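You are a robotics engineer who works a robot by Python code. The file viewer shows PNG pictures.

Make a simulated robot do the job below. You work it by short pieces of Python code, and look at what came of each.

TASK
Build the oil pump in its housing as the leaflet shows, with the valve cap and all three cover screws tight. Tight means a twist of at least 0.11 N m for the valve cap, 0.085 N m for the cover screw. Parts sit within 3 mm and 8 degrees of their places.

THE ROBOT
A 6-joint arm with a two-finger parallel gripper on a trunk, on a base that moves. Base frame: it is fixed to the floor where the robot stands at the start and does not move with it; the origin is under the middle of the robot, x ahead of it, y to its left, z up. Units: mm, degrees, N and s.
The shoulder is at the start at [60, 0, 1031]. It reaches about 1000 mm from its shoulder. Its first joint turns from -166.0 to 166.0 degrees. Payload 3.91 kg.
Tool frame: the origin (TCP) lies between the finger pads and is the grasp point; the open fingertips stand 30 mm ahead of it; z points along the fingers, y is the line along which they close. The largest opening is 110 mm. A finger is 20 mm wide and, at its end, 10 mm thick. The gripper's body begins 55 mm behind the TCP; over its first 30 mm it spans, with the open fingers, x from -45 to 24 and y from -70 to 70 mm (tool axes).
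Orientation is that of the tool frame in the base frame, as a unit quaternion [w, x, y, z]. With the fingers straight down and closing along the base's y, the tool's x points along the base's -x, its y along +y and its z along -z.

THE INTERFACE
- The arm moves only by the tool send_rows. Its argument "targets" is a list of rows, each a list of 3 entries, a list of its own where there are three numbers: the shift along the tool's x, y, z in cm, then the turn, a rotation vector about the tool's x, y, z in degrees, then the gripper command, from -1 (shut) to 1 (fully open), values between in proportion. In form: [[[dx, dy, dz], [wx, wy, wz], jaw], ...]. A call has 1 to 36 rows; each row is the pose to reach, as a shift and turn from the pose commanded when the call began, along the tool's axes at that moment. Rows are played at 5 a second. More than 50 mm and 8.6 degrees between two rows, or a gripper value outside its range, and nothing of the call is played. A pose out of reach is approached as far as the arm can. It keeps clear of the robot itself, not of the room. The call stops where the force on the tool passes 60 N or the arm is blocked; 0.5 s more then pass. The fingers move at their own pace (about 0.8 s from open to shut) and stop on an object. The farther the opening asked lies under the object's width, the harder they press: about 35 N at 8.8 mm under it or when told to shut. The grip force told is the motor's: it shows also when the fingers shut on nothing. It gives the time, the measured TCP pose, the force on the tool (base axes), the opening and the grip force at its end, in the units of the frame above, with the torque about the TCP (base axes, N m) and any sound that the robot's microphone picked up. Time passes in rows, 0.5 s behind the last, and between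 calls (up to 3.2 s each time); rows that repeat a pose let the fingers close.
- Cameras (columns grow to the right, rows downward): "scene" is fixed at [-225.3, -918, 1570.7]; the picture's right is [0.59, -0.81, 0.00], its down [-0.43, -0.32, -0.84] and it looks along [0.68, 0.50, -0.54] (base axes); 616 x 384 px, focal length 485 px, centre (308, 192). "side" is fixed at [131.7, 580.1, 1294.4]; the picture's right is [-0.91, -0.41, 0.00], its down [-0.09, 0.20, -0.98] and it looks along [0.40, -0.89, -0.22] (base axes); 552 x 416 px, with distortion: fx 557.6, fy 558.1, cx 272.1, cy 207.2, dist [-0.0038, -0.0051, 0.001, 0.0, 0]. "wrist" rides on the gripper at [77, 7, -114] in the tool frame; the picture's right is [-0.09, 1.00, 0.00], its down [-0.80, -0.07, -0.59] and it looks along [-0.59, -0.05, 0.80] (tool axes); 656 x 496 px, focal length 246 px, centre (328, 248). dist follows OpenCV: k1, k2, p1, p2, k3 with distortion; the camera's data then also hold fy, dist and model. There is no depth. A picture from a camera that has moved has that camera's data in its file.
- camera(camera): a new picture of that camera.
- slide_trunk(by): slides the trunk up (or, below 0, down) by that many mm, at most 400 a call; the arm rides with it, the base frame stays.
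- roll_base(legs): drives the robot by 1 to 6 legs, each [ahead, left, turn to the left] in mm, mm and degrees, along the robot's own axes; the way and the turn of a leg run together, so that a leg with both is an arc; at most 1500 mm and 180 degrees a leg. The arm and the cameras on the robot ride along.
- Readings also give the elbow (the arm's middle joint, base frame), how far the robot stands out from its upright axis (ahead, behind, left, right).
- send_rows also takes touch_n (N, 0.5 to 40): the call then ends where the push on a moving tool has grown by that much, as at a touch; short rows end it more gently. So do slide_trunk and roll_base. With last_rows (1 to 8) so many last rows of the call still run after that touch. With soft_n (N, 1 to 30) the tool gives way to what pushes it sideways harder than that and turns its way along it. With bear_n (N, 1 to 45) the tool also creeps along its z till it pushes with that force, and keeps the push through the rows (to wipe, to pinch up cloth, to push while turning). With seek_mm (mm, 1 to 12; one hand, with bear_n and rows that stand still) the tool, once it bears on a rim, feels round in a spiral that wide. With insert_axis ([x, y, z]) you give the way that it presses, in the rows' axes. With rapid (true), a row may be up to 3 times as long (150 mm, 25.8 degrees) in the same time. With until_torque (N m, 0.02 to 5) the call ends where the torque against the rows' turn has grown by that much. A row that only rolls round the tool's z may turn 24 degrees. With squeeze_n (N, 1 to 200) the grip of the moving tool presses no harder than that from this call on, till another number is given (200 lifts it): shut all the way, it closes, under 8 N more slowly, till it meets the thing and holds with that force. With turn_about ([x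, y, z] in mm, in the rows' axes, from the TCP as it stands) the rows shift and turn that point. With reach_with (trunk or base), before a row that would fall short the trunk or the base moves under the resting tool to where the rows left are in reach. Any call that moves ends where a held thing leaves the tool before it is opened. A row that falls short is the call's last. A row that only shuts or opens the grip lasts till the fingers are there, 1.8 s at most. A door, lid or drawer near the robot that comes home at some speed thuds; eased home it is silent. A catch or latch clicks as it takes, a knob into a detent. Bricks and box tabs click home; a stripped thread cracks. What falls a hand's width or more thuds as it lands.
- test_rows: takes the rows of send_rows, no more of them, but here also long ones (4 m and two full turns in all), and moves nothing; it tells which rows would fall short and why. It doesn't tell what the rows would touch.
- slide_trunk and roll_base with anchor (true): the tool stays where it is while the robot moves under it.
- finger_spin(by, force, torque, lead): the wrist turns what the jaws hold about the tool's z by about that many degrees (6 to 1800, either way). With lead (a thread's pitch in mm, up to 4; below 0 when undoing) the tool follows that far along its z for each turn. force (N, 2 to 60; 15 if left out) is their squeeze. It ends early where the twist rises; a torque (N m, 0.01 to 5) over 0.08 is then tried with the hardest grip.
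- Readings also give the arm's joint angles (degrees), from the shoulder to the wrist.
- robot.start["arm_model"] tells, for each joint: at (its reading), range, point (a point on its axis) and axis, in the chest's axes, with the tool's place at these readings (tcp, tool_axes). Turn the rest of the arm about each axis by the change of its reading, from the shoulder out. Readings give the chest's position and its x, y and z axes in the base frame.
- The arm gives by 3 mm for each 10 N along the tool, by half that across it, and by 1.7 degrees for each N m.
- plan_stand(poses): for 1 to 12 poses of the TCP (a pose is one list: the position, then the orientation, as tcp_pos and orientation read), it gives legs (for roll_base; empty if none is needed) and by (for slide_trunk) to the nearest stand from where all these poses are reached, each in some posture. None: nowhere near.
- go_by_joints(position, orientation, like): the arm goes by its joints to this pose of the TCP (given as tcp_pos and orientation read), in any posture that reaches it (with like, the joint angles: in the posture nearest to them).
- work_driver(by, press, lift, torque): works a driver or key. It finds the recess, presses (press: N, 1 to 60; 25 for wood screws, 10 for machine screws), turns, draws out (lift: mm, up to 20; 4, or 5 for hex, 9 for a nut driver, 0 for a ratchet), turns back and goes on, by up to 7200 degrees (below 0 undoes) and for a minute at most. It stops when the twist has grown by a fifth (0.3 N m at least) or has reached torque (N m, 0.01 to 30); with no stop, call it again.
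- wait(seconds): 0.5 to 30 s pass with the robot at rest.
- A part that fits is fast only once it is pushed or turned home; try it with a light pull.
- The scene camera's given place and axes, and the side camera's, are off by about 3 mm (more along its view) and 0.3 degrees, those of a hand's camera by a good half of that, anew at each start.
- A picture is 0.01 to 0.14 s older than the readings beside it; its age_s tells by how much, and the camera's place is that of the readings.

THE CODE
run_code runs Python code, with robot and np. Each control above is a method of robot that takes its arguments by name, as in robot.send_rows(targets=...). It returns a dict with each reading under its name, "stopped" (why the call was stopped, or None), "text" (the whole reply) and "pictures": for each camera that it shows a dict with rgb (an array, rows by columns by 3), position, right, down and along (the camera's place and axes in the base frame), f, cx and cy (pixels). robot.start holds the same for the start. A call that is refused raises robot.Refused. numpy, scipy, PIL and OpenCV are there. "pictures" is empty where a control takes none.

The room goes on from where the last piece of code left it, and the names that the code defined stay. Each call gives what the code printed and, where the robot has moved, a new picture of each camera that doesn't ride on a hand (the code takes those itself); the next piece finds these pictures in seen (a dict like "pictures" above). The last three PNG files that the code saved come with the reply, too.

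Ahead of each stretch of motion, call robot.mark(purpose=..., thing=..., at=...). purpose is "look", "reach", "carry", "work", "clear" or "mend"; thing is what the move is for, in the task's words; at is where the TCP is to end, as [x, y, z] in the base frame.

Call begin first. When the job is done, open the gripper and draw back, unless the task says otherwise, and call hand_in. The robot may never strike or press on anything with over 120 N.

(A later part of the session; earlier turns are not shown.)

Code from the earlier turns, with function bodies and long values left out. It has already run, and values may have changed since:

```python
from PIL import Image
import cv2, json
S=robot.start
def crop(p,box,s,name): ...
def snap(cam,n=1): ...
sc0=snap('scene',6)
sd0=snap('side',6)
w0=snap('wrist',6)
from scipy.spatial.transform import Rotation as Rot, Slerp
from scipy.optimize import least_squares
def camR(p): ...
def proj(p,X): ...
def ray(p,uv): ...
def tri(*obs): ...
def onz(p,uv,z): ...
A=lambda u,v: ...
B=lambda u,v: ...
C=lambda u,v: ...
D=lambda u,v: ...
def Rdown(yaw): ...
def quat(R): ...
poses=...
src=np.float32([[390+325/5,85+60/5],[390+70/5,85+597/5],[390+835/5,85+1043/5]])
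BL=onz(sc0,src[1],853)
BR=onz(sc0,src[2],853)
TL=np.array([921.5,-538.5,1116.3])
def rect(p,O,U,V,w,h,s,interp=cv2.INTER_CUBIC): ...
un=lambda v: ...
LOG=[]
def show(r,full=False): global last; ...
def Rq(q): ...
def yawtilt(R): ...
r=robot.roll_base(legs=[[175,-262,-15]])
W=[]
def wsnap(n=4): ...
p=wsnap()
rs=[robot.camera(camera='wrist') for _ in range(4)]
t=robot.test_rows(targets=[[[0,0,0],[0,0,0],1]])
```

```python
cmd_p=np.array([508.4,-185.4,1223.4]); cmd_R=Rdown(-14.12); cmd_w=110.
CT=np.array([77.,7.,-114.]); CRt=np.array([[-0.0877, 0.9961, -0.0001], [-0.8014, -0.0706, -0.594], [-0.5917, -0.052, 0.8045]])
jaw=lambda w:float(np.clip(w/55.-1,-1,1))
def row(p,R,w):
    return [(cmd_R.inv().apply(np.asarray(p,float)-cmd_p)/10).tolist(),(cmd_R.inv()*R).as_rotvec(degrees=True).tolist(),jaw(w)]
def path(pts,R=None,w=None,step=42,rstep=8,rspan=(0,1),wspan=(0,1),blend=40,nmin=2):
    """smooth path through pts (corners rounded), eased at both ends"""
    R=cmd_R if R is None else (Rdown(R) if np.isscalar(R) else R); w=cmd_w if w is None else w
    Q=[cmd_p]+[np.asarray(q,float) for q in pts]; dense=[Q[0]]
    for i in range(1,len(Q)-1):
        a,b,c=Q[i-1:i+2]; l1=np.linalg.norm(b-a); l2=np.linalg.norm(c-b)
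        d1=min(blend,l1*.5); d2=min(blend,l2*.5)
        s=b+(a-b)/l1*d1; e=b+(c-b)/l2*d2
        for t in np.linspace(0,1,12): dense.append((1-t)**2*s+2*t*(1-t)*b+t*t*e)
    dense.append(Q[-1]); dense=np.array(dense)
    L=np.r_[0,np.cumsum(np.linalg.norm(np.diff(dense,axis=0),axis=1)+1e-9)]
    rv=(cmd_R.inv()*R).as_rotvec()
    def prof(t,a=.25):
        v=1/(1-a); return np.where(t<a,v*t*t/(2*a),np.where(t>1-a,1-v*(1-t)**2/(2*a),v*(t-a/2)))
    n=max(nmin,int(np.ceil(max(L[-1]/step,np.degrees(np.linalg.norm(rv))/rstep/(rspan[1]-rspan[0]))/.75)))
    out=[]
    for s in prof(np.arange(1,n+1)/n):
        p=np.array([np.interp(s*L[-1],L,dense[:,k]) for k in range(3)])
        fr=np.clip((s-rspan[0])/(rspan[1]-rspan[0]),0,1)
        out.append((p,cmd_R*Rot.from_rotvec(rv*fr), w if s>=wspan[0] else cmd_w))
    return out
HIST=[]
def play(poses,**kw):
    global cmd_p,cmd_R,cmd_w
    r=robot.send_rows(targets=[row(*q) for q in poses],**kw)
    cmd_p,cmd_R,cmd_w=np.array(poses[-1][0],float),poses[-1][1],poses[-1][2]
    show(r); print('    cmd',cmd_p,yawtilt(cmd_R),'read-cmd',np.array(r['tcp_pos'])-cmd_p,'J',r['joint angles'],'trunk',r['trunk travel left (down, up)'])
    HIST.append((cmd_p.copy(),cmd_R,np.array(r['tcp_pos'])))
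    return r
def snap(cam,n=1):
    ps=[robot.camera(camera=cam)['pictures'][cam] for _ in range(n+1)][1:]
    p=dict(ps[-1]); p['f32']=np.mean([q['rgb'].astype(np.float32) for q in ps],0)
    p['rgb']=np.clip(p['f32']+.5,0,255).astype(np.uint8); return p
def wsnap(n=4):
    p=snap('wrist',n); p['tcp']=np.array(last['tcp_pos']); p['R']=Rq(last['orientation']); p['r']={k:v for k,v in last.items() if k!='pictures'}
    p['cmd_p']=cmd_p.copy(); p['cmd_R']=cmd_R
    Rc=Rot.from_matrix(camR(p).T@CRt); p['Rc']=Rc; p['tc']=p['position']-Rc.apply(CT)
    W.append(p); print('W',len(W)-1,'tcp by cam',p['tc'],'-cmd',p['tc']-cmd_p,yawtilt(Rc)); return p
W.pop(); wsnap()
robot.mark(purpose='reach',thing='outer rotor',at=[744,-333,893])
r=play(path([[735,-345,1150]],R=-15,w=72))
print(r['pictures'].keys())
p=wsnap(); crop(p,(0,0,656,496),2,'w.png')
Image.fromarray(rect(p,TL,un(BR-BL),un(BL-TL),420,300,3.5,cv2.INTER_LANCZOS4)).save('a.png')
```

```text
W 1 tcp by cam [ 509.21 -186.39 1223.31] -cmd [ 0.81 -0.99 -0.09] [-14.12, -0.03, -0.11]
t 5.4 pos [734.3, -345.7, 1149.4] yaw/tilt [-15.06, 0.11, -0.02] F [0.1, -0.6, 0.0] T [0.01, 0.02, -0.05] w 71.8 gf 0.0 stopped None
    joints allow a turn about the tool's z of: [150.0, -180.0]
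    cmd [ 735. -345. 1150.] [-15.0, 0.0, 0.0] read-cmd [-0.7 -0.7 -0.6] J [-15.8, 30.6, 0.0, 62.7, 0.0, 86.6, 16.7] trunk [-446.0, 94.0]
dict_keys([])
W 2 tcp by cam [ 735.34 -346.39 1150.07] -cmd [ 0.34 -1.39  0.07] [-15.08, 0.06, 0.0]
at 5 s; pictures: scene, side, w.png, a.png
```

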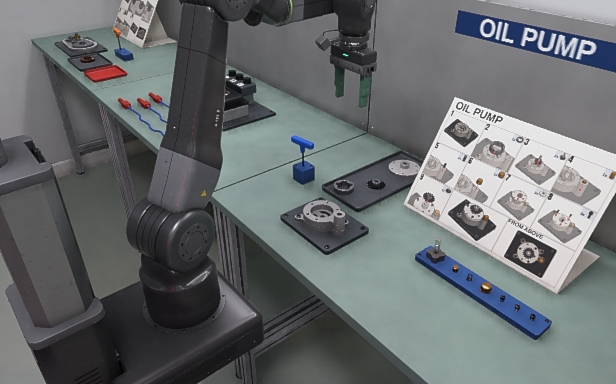

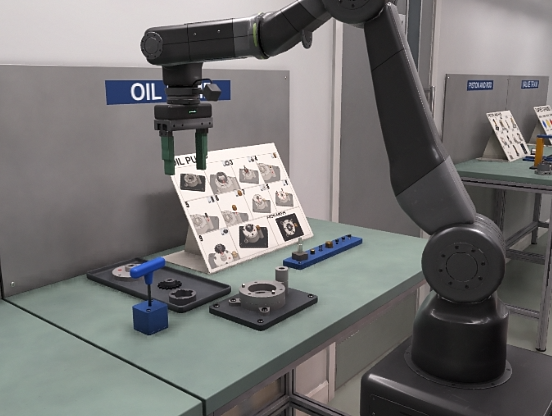

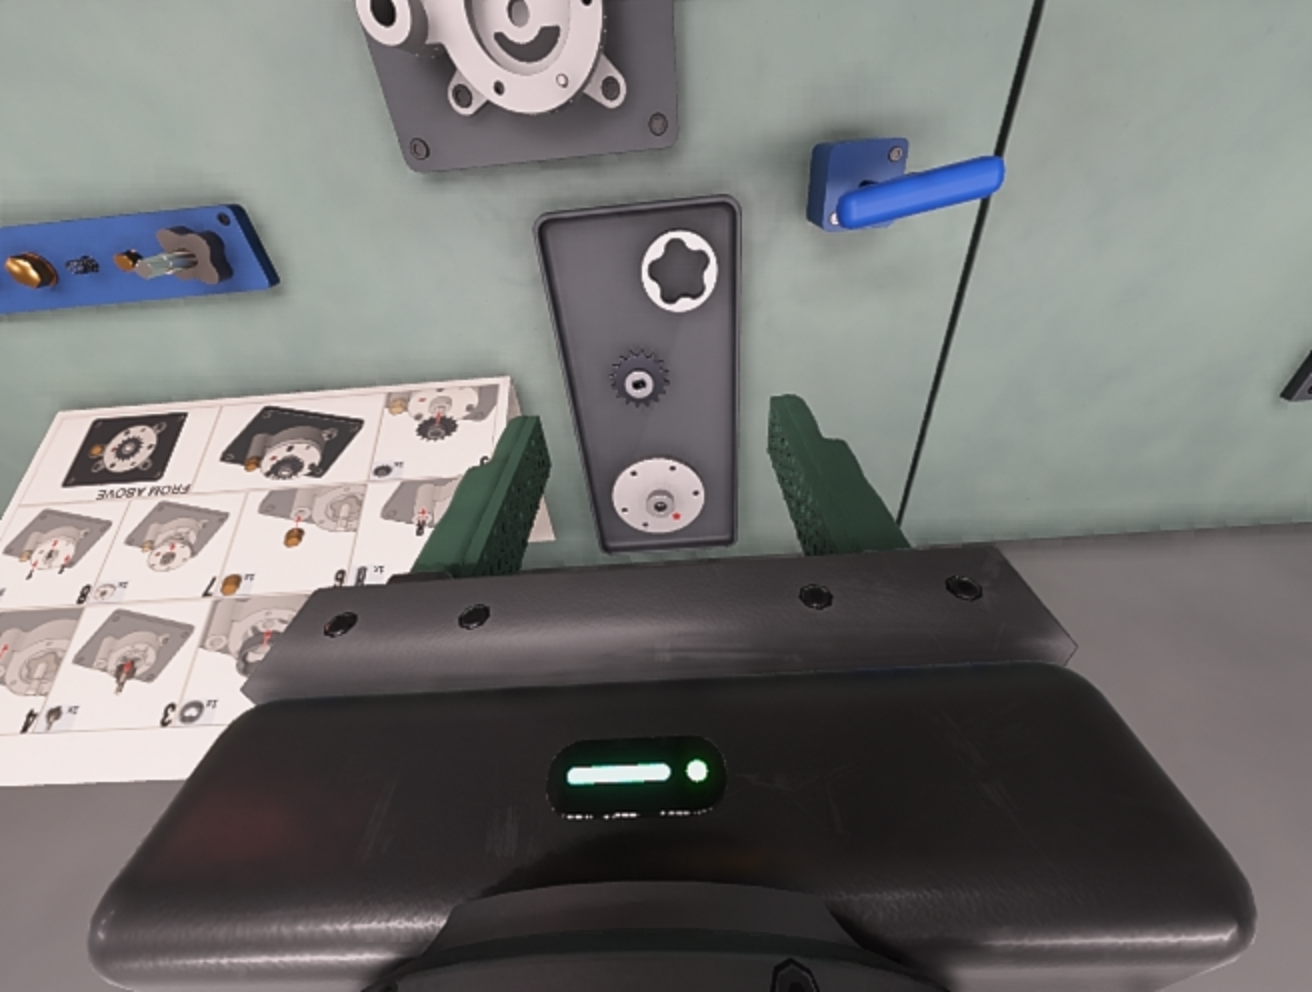

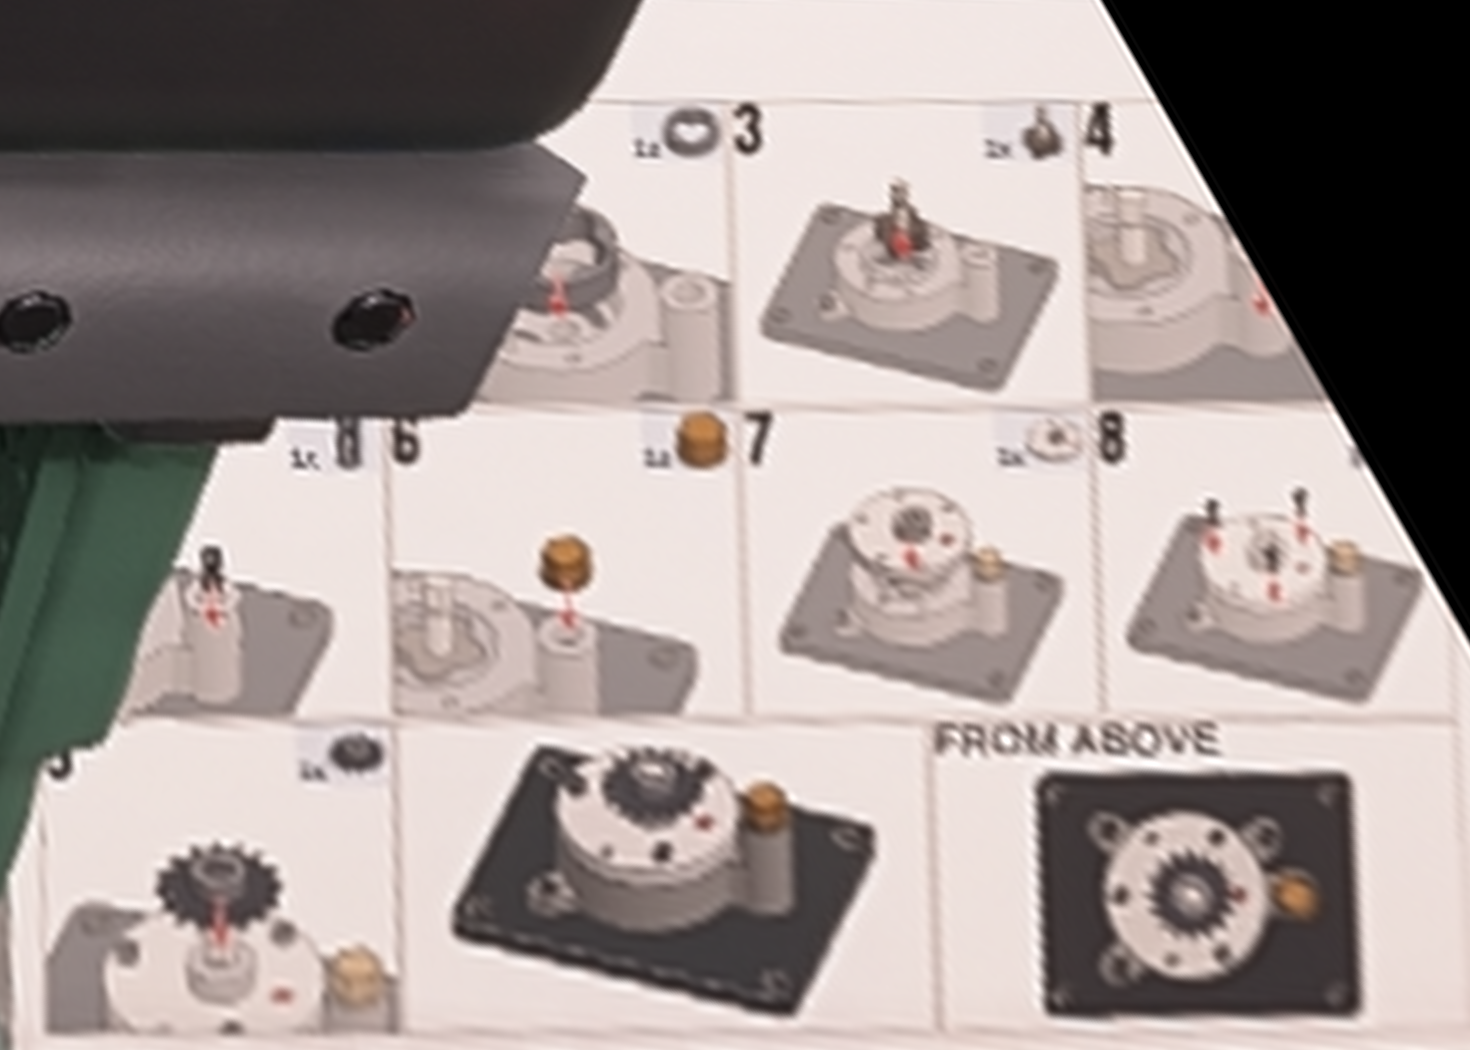

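```python
from PIL import ImageDraw
p=wsnap(10); W.pop(2)
U_,V_=un(BR-BL),un(BL-TL)
def lf(p,x,y,w,h,s): return rect(p,TL+U_*x/3.5+V_*y/3.5,U_,V_,w/3.5,h/3.5,s,cv2.INTER_LANCZOS4)
def stretch(a,lo=1,hi=99):
    l,h=np.percentile(a,[lo,hi]); return np.clip((a.astype(float)-l)/(h-l)*255,0,255).astype(np.uint8)
def grid(ims,nc,name):
    ims=[np.array(i) for i in ims]; h=max(i.shape[0] for i in ims); w=max(i.shape[1] for i in ims); nr=-(-len(ims)//nc)
    G=np.zeros((nr*(h+4),nc*(w+4),3),np.uint8)
    for k,i in enumerate(ims): G[(k//nc)*(h+4):(k//nc)*(h+4)+i.shape[0],(k%nc)*(w+4):(k%nc)*(w+4)+i.shape[1]]=i
    Image.fromarray(G).save(name)
grid([stretch(lf(sc0,480,180,160,160,10)),stretch(lf(p,480,180,160,160,10)),stretch(lf(p,650,95,80,80,20)),stretch(lf(p,1070,170,160,160,10)),stretch(lf(p,380,560,160,160,10)),stretch(lf(p,1120,815,160,160,10))],3,'a.png')
HA=-105.2
def hax(a=None):
    a=np.radians(HA if a is None else a); return np.array([np.cos(a),np.sin(a),0]),np.array([-np.sin(a),np.cos(a),0])
hx,hy=hax()
def top(p,c,size,s,circles=(),cross=True):
    c=np.asarray(c,float); im=Image.fromarray(rect(p,c-hx*size/2+hy*size/2,hx,-hy,size,size,s)); d=ImageDraw.Draw(im); m=size*s/2
    if cross:
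        d.line([m-6,m,m+6,m],fill=(0,255,0)); d.line([m,m-6,m,m+6],fill=(0,255,0))
    for r_ in circles: d.ellipse([m-r_*s,m-r_*s,m+r_*s,m+r_*s],outline=(0,255,0))
    return np.array(im)
grid([top(p,[744,-333,869],75,6),top(W[1],[744,-333,869],75,6),top(p,[940,-418,866],100,4.5),top(W[1],[582,-372,893],150,3),top(p,[582,-372,893],150,3),top(p,[610,-657,882],75,6)],3,'b.png')
```

```text
W 3 tcp by cam [ 735.34 -346.39 1150.07] -cmd [ 0.34 -1.39  0.07] [-15.08, 0.06, 0.0]
at 5 s; pictures: a.png, b.png
```

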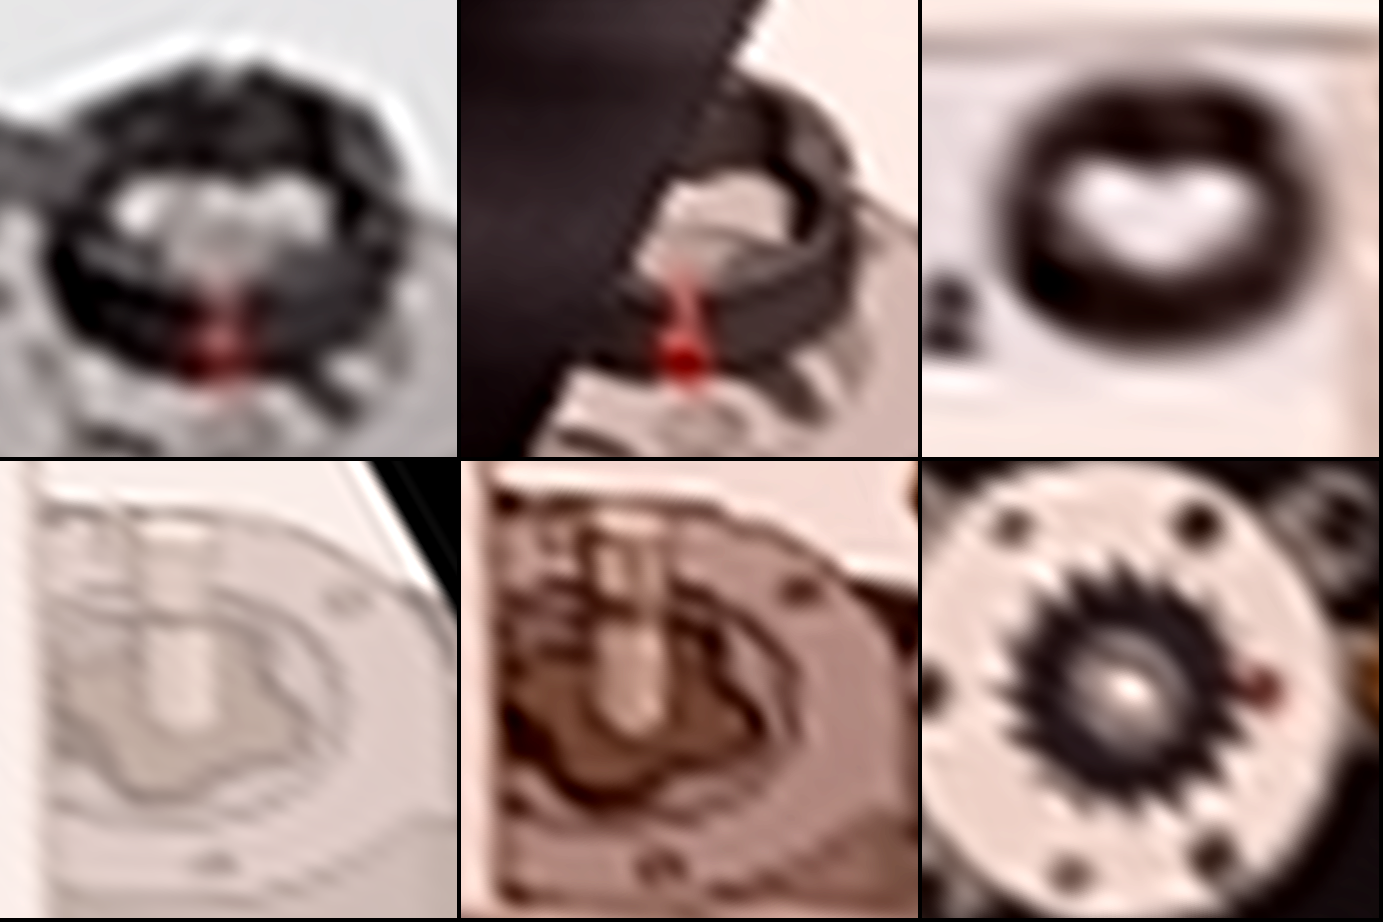

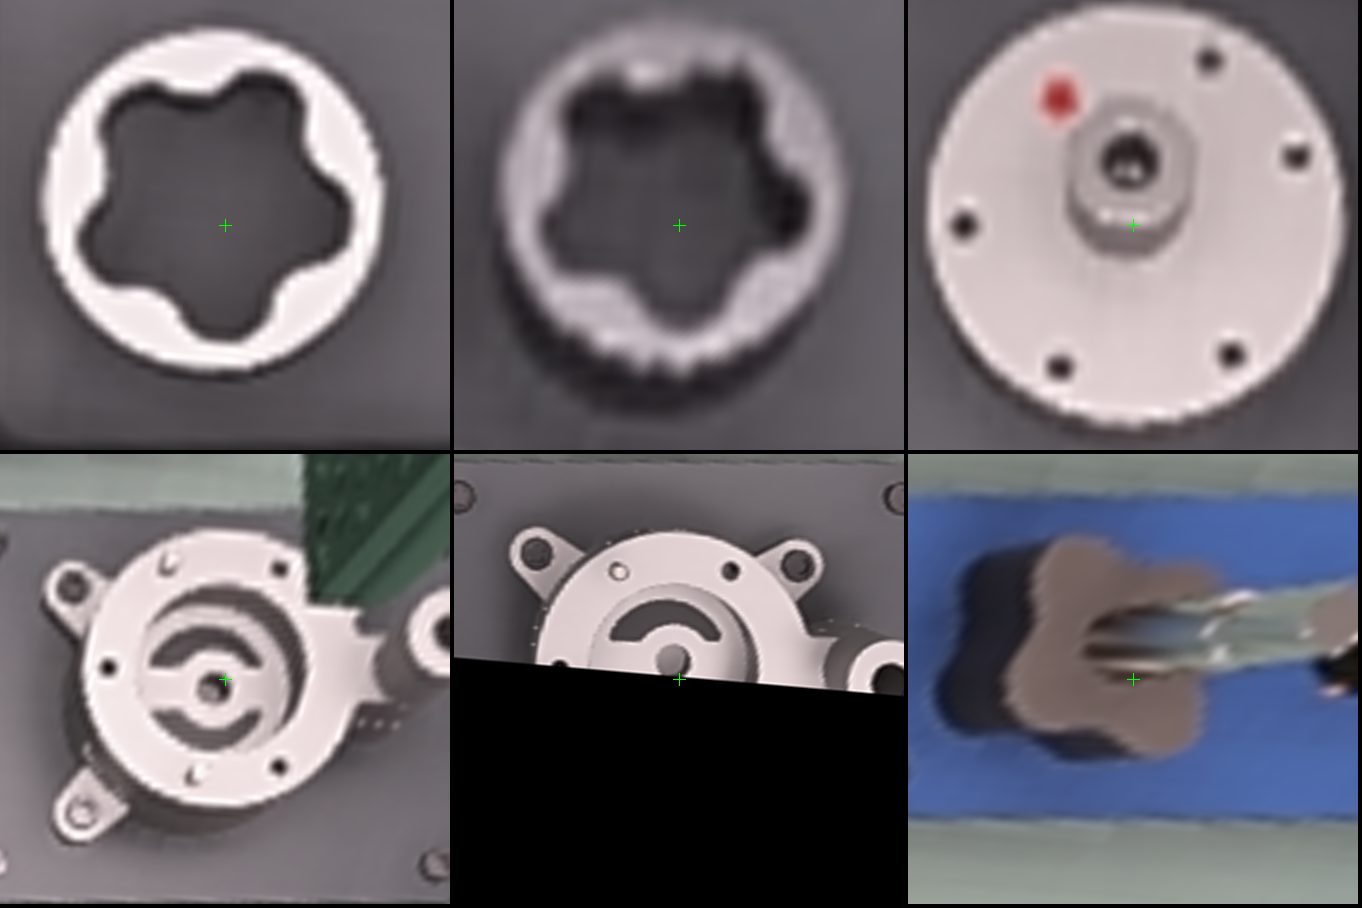

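```python
r=play(path([[748.3,-331.3,935]],R=-25,w=66))
p=wsnap(6); crop(p,(178,60,478,300),4.5,'w.png')
grid([top(q,[748.6,-332.2,870],110,6) for q in (p,W[2])],2,'a.png')
```

```text
t 7.1 pos [746.5, -333.3, 933.7] yaw/tilt [-24.82, 0.0, 0.0] F [0.6, 0.6, -0.2] T [0.0, 0.0, 0.0] w 65.7 gf 0.0 stopped None
    joints allow a turn about the tool's z of: [140.0, -200.0]
    cmd [ 748.3 -331.3  935. ] [-25.0, 0.0, 0.0] read-cmd [-1.8 -2.  -1.3] J [-17.1, 44.3, 0.0, 77.6, 0.1, 58.1, 27.7] trunk [-446.0, 94.0]
W 3 tcp by cam [ 746.72 -333.91  934.45] -cmd [-1.58 -2.61 -0.55] [-24.82, 0.03, -0.01]
at 7 s; pictures: scene, side, w.png, a.png
```

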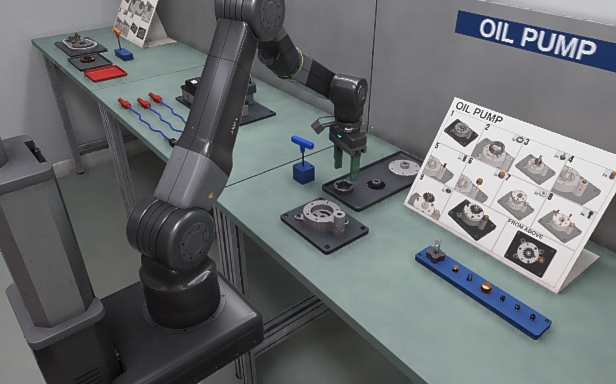

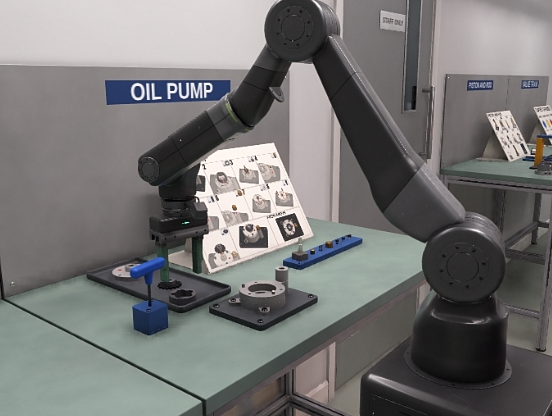

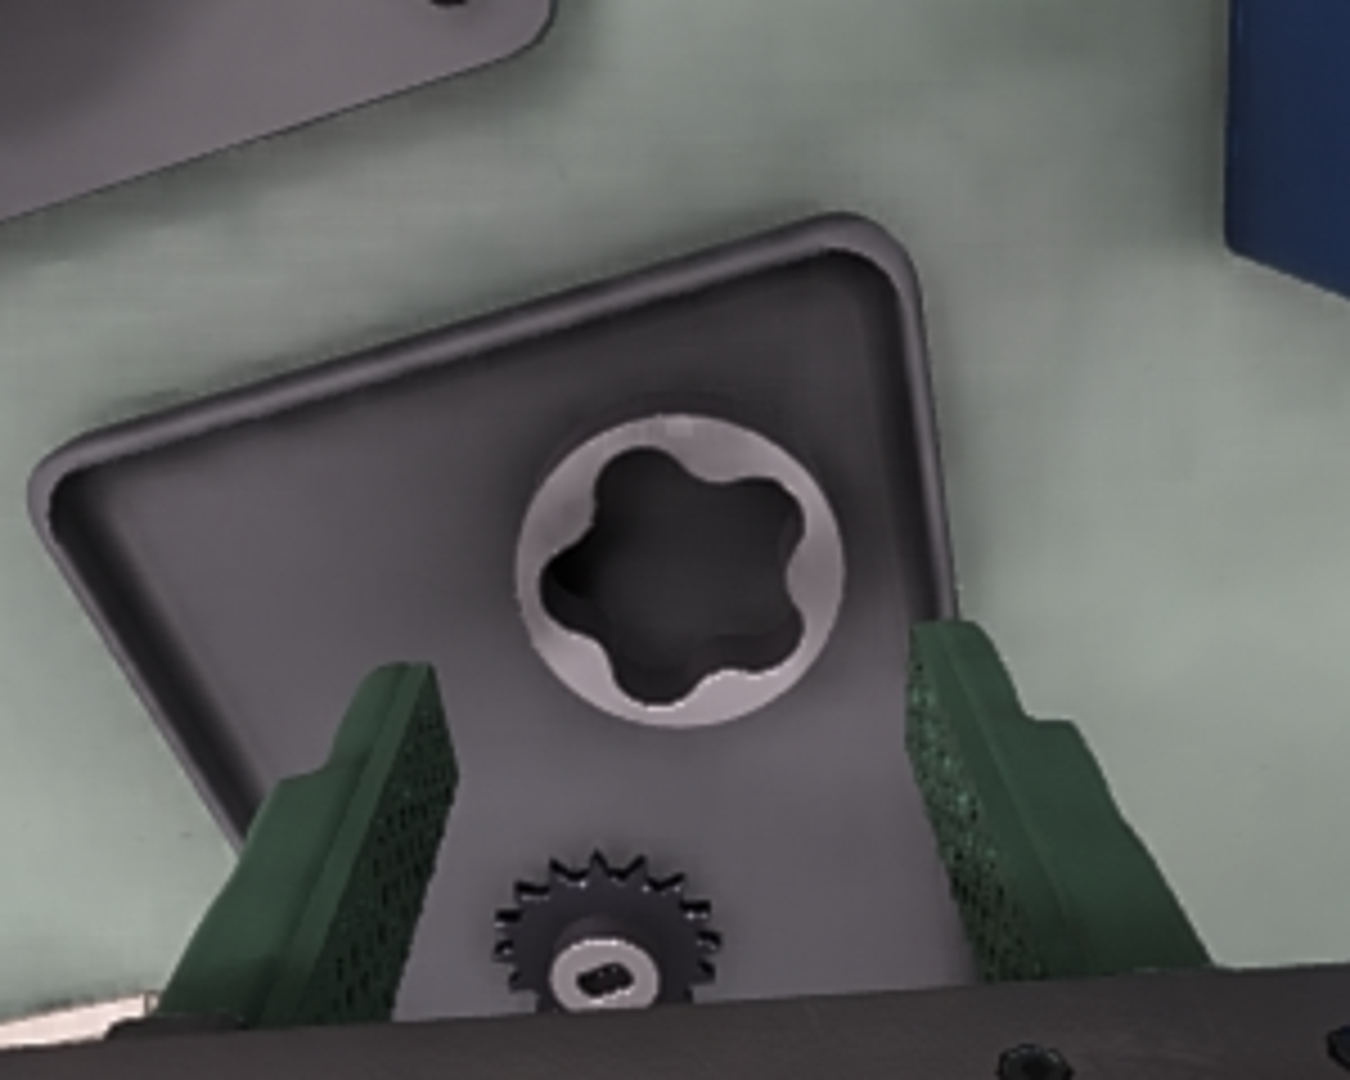

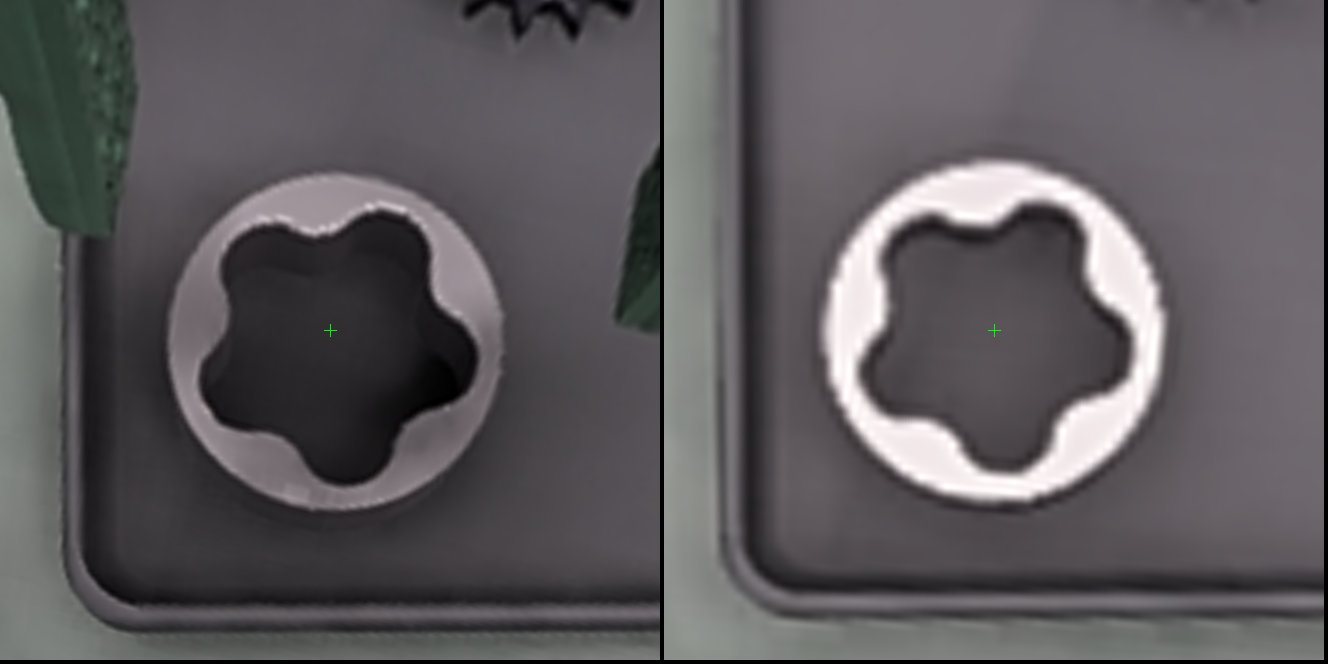

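```python
from scipy.ndimage import map_coordinates, gaussian_filter1d
def toolcam(p,ct=None,cr=None):
    q=dict(p); cr=CRt if cr is None else cr
    q['position']=np.array(CT if ct is None else ct,float); q['right'],q['down'],q['along']=cr; return q
def overlay(p,curves,box,s,pts=None,gain=1.0,gamma=1.0):
    a=p['f32'] if 'f32' in p else p['rgb'].astype(float)
    a=np.clip(255*(np.clip(a*gain/255,0,1))**gamma,0,255).astype(np.uint8)
    im=Image.fromarray(a).crop(box); im=im.resize((int(im.width*s),int(im.height*s)),Image.BICUBIC); d=ImageDraw.Draw(im)
    cols=[(255,0,0),(0,255,0),(0,200,255),(255,255,0),(255,0,255)]
    for k,c in enumerate(curves):
        uv=(proj(p,c)-box[:2])*s; d.line([tuple(x) for x in uv],fill=cols[k%5])
    if pts is not None:
        for u in (np.asarray(pts)-box[:2])*s: d.ellipse([u[0]-1.5,u[1]-1.5,u[0]+1.5,u[1]+1.5],fill=(255,128,0))
    return np.array(im)
def fingers(w):
    return [np.array([[10,s*w/2,-20],[10,s*w/2,30],[-10,s*w/2,30],[-10,s*w/2,-20]]) for s in(-1,1)]+[np.array([[10,s*w/2,30],[10,s*(w/2+10),30],[10,s*(w/2+10),0]]) for s in(-1,1)]
Image.fromarray(overlay(toolcam(W[3]),fingers(65.7),(225,185,445,295),6.5,gamma=.6)).save('a.png')
Image.fromarray(overlay(toolcam(W[2]),fingers(71.8),(225,185,445,295),6.5,gamma=.6)).save('b.png')
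grid([overlay(toolcam(W[2]),[],(235,195,295,255),11,gamma=.6),overlay(toolcam(W[2]),[],(365,185,425,245),11,gamma=.6)],2,'c.png')
```

```text
at 7 s; pictures: a.png, b.png, c.png
```

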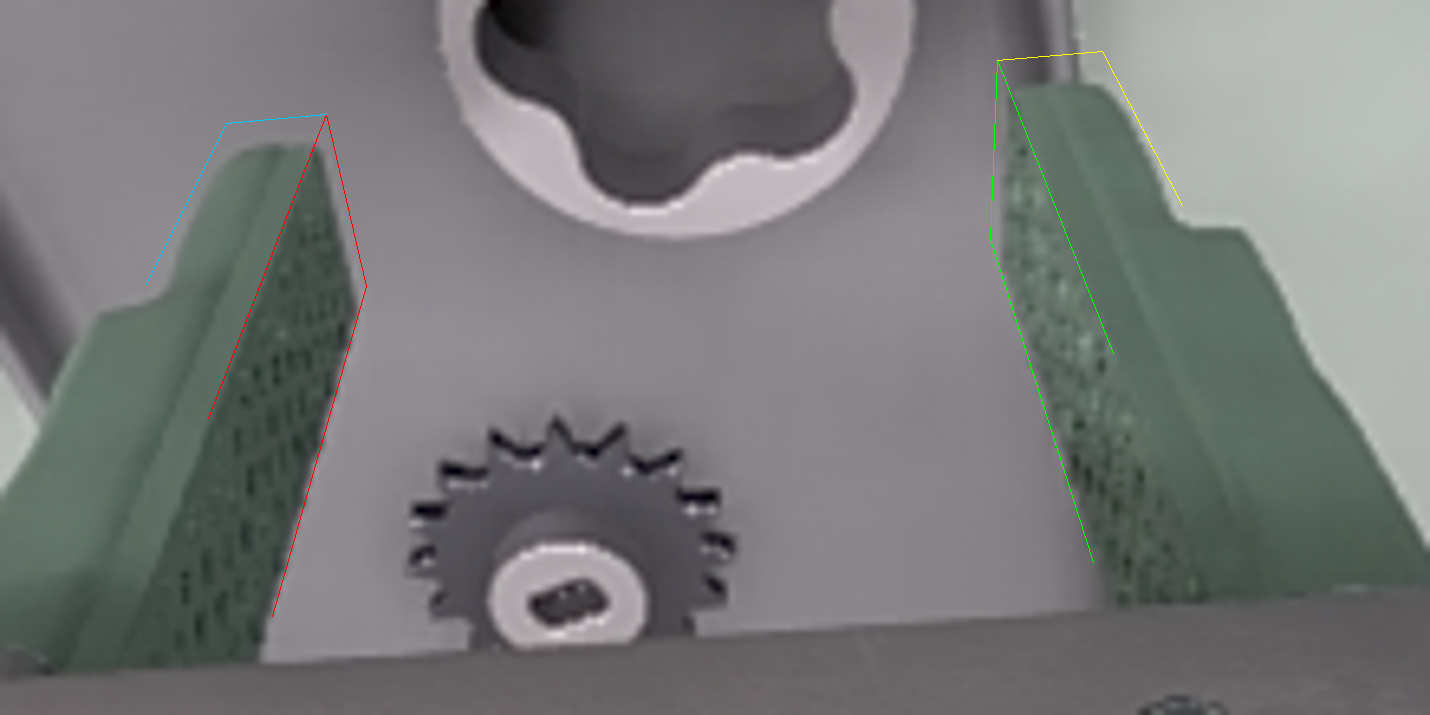

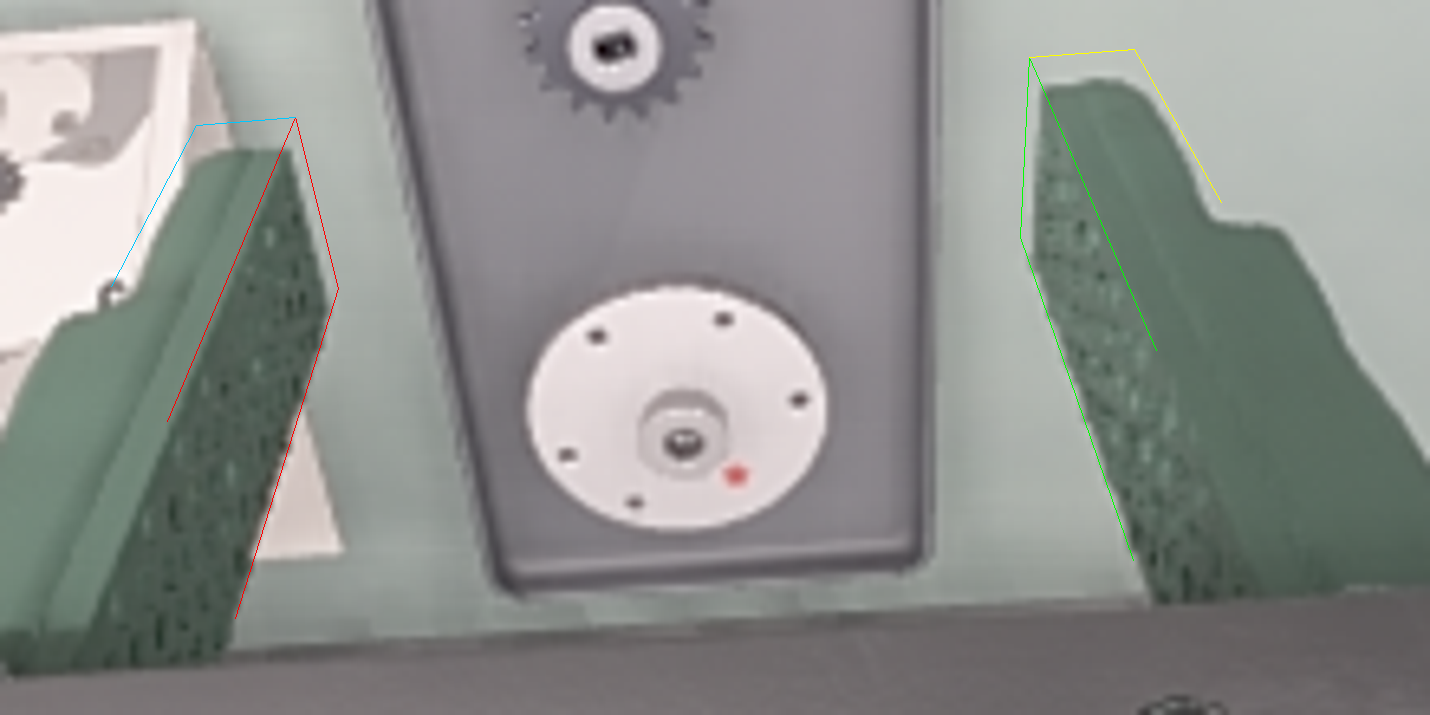

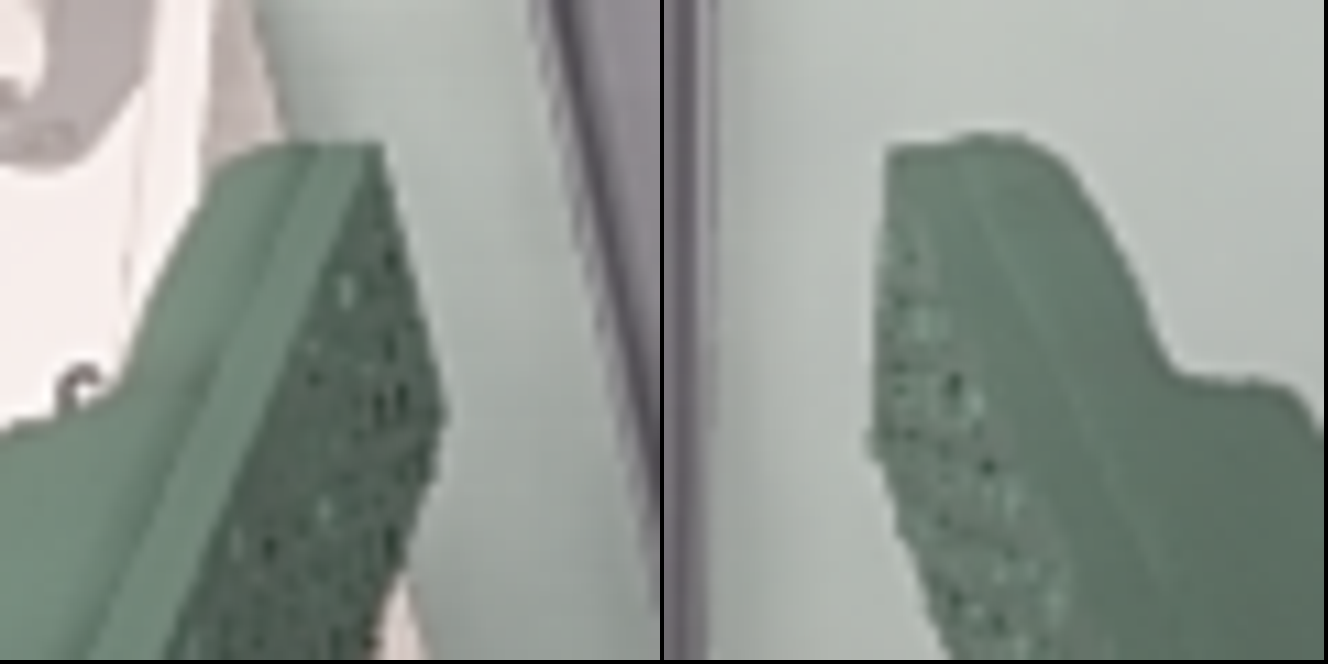

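```python
def edges(p,X,T,k=3,pol=0,minc=6,tw=0.7):
    """X: 3D pts, T: tangents. returns uv found, normals, strength. pol>0: brighter along +normal"""
    uv=proj(p,X); t=proj(p,X+T*.01)-uv; t/=np.linalg.norm(t,axis=1)[:,None]; n=np.c_[t[:,1],-t[:,0]]
    s=np.arange(-k-1.5,k+1.51,.1); im=p['f32']
    prof=0
    for o in (-tw,0,tw):
        G=uv[:,None]+n[:,None]*s[None,:,None]+t[:,None]*o-.5
        prof=prof+np.stack([map_coordinates(im[...,c],[G[...,1],G[...,0]],order=1,mode='nearest') for c in range(3)],-1)/3
    g=gaussian_filter1d(prof,5,axis=1,order=1)*10
    m=np.linalg.norm(g,axis=2)/1.732 if pol==0 else np.maximum(g.mean(2)*pol,0)
    m[:,np.abs(s)>k]=0; i=m.argmax(1); st=m.max(1)
    ok=(st>minc)&(np.abs(s[i])<k-.15)&(uv[:,0]>2)&(uv[:,1]>2)&(uv[:,0]<im.shape[1]-2)&(uv[:,1]<im.shape[0]-2)
    return uv+n*s[i][:,None],n,ok
def fing_edges(w,hw=10,g=0):
    X=[];T=[]
    for s in(-1,1):
        y=s*(w/2+g)
        for x in np.linspace(-7.5,7.5,12): X.append([x,y,30]);T.append([1,0,0])
        for z in np.linspace(-22,26,20): X.append([-hw,y,z]);T.append([0,0,1])
        for d in np.linspace(1,2.6,3): X.append([hw,y+s*d,30]);T.append([0,1,0])
        if s<0:
            for z in np.linspace(-40,24,24): X.append([hw,y,z]);T.append([0,0,1])
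    return np.array(X,float),np.array(T,float)
views=[(W[0],110),(W[1],110),(W[2],71.8),(W[3],65.7)]
for free in (0,1):
    x=np.array([78,7,-111.5,0,0,0,10,0.])
    mk=lambda p,x:toolcam(p,x[:3],Rot.from_rotvec(x[3:6],degrees=True).apply(CRt))
    for it in range(3):
        E=[edges(mk(p,x),*fing_edges(w,x[6],x[7]),k=2.5 if it==0 else 1.5) for p,w in views]
        def res(x):
            o=[(((proj(mk(p,x),fing_edges(w,x[6],x[7])[0])-e[0])*e[1]).sum(1))[e[2]]/.3 for (p,w),e in zip(views,E)]
            return np.r_[np.concatenate(o),x[3:6]/.05,(x[6]-10)/(1 if free else .01),x[7]/(1 if free else .01)]
        f=least_squares(res,x,loss='soft_l1'); x=f.x
    print(x.round(2),np.std(f.fun)*.3,len(f.fun))
    if not free: x0=x.copy()
x1=x.copy()
Image.fromarray(overlay(mk(W[2],x0),fingers(71.8),(225,185,445,295),6.5,gamma=.6,pts=E[2][0][E[2][2]])).save('a.png')
```

```text
[  78.57    7.04 -112.17    0.02    0.09   -0.01    9.81    0.76] 1.2543657028011301 366
[  78.93    6.96 -113.01   -0.      0.12   -0.06    9.81    1.02] 0.20351012148767164 368
at 7 s; pictures: a.png
```

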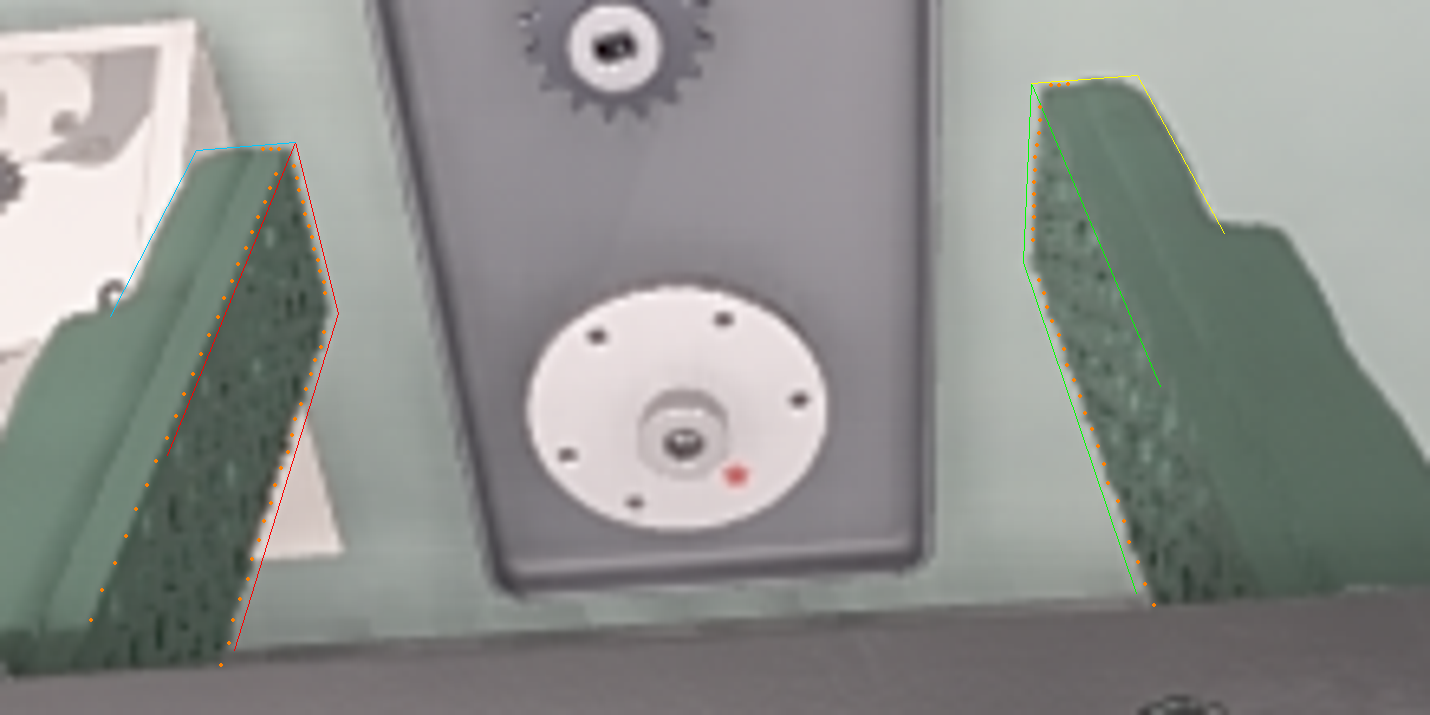

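```python
CT2=x1[:3].copy(); CR2=Rot.from_rotvec(x1[3:6],degrees=True).apply(camR(toolcam(W[0])))
def cc(p,tc=None,Rc=None):
    q=dict(p); tc=p['tc'] if tc is None else tc; Rc=p['Rc'] if Rc is None else Rc
    q['position']=tc+Rc.apply(CT2); q['right'],q['down'],q['along']=Rc.apply(CR2); return q
tcam=lambda p:toolcam(p,CT2,CR2)
W[0]['Rc']=Rot.from_matrix(camR(W[0]).T@CRt); W[0]['tc']=W[0]['position']-W[0]['Rc'].apply(CT)
def circ(c,r,a0=0,a1=360,n=60):
    a=np.radians(np.linspace(a0,a1,n)+HA)
    return np.asarray(c,float)+r*np.c_[np.cos(a),np.sin(a),0*a], np.c_[-np.sin(a),np.cos(a),0*a]
def fit(model,x,ks=(3,2,1.2),prior=None,minc=5,verbose=True):
    """model(x)-> list of (cam,X,T,pol)"""
    x=np.array(x,float)
    for k in ks:
        E=[edges(c,X,T,k=k,pol=pol,minc=minc) for c,X,T,pol in model(x)]
        def res(x):
            o=[(((proj(c,X)-e[0])*e[1]).sum(1))[e[2]]/.25 for (c,X,T,pol),e in zip(model(x),E)]
            o=np.concatenate(o); o=np.sign(o)*np.sqrt(2*np.log1p(o*o/2))
            return np.r_[o,prior(x) if prior else []]
        f=least_squares(res,x,diff_step=None,x_scale=1.0); x=f.x
    sd=np.sqrt(np.diag(np.linalg.pinv(f.jac.T@f.jac)))
    if verbose: print('fit',x,'sd',sd,'rms %.2f n %d'%(np.std(f.fun)*.25,len(f.fun)))
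    global lastE; lastE=np.concatenate([e[0][e[2]] for e in E])
    return x
for i in (1,2,3):
    fit(lambda x:[(cc(W[i]),*circ([x[0],x[1],870],x[2]),0)],[745,-332,28.2])
xo=fit(lambda x:[(cc(W[i]),*circ(x[:3],x[3]),0) for i in (1,2,3)],[745,-332,870,28.2])
def radial(p,c,r0,r1,pol,n=180):
    out=[]
    rr=np.arange(r0,r1,.05)
    for a in np.arange(n)*360/n:
        d=np.array([np.cos(np.radians(a+HA)),np.sin(np.radians(a+HA)),0]); uv=proj(p,np.asarray(c)+rr[:,None]*d)-.5
        v=map_coordinates(p['f32'].mean(2),[uv[:,1],uv[:,0]],order=1); g=gaussian_filter1d(v,8,order=1)*pol
        out.append(rr[g.argmax()])
    return np.arange(n)*360/n,np.array(out)
xo3=fit(lambda x:[(cc(W[3]),*circ([x[0],x[1],xo[2]],x[2]),0)],[xo[0],xo[1],xo[3]])
a,rr=radial(cc(W[3]),[xo3[0],xo3[1],xo[2]],14,26.5,1)
F=(rr*np.exp(5j*np.radians(a))).mean(); print('valley',np.degrees(np.angle(F))/5,rr.min(),rr.max(),abs(F)*2, (rr*np.exp(1j*np.radians(a))).mean()*2)
outer_prof=(a-np.degrees(np.angle(F))/5,rr)
print('in tool',W[3]['Rc'].inv().apply(np.r_[xo3[:2],xo[2]]-W[3]['tc']))
crop(sd0,(160,275,300,335),10,'a.png')
```

```text
fit [ 741.82 -328.62   24.92] sd [0.19 0.18 0.13] rms 0.27 n 48
fit [ 745.34 -331.29   27.98] sd [0.07 0.07 0.05] rms 0.09 n 60
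fit [ 743.89 -331.3    27.73] sd [0.04 0.04 0.03] rms 0.11 n 60
fit [ 744.38 -331.47  869.16   27.88] sd [0.12 0.07 0.31 0.05] rms 0.27 n 171
fit [ 744.2  -331.48   27.86] sd [0.04 0.04 0.03] rms 0.10 n 60
valley -11.042939681785318 17.850000000000055 24.100000000000144 3.104462422601053 (-0.07180184618359692-0.03694399988584489j)
in tool [ 3.34  1.14 65.29]
at 7 s; pictures: a.png
```

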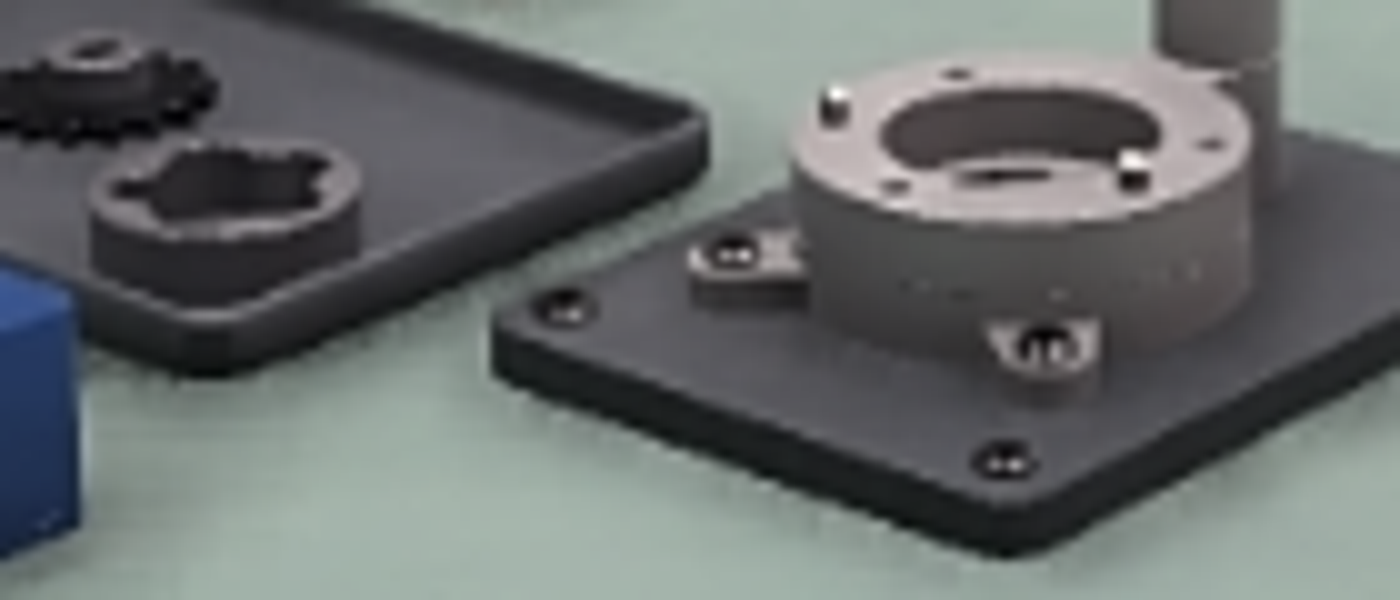

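```python
def sync(p=None,rot=False):
    global cmd_p,cmd_R
    p=W[-1] if p is None else p
    cmd_p=p['tc'].copy()
    if rot: cmd_R=p['Rc']
def hold(n=1,w=None): return [(cmd_p.copy(),cmd_R,cmd_w if w is None else w)]*n
sync()
r=play(path([[744.2,-331.5,915],[744.2,-331.5,892]],w=60,step=15,blend=8))
p=wsnap(4)
xa=fit(lambda x:[(tcam(p),*circ(x[:3],28),0)],[0,0,24])
xb=fit(lambda x:[(cc(W[i]),*circ(x[:3],x[3]),0) for i in (3,4)],[744.2,-331.5,868.5,28])
Image.fromarray(overlay(tcam(p),[circ(xa,28)[0]],(238,130,418,290),6,gamma=.7)).save('a.png')
```

```text
t 8.2 pos [745.4, -330.6, 899.6] yaw/tilt [-24.82, -0.12, -0.56] F [-3.9, 0.4, 19.2] T [-0.53, 0.45, -0.01] w 60.0 gf 0.5 stopped None
    joints allow a turn about the tool's z of: [140.0, -200.0]
    cmd [ 744.2 -331.5  892. ] [-25.0, 0.0, 0.0] read-cmd [1.2 0.9 7.6] J [-17.5, 47.5, 0.0, 79.0, -0.5, 53.7, 28.6] trunk [-446.0, 94.0]
W 4 tcp by cam [ 745.62 -330.52  900.32] -cmd [1.42 0.98 8.32] [-24.87, -0.05, -0.55]
fit [ 7.85  0.82 15.2 ] sd [0.32 0.08 0.33] rms 0.29 n 10
fit [ 755.96 -338.05  837.54   32.8 ] sd [0.99 0.56 2.66 0.42] rms 0.13 n 63
at 8 s; pictures: scene, side, a.png
```

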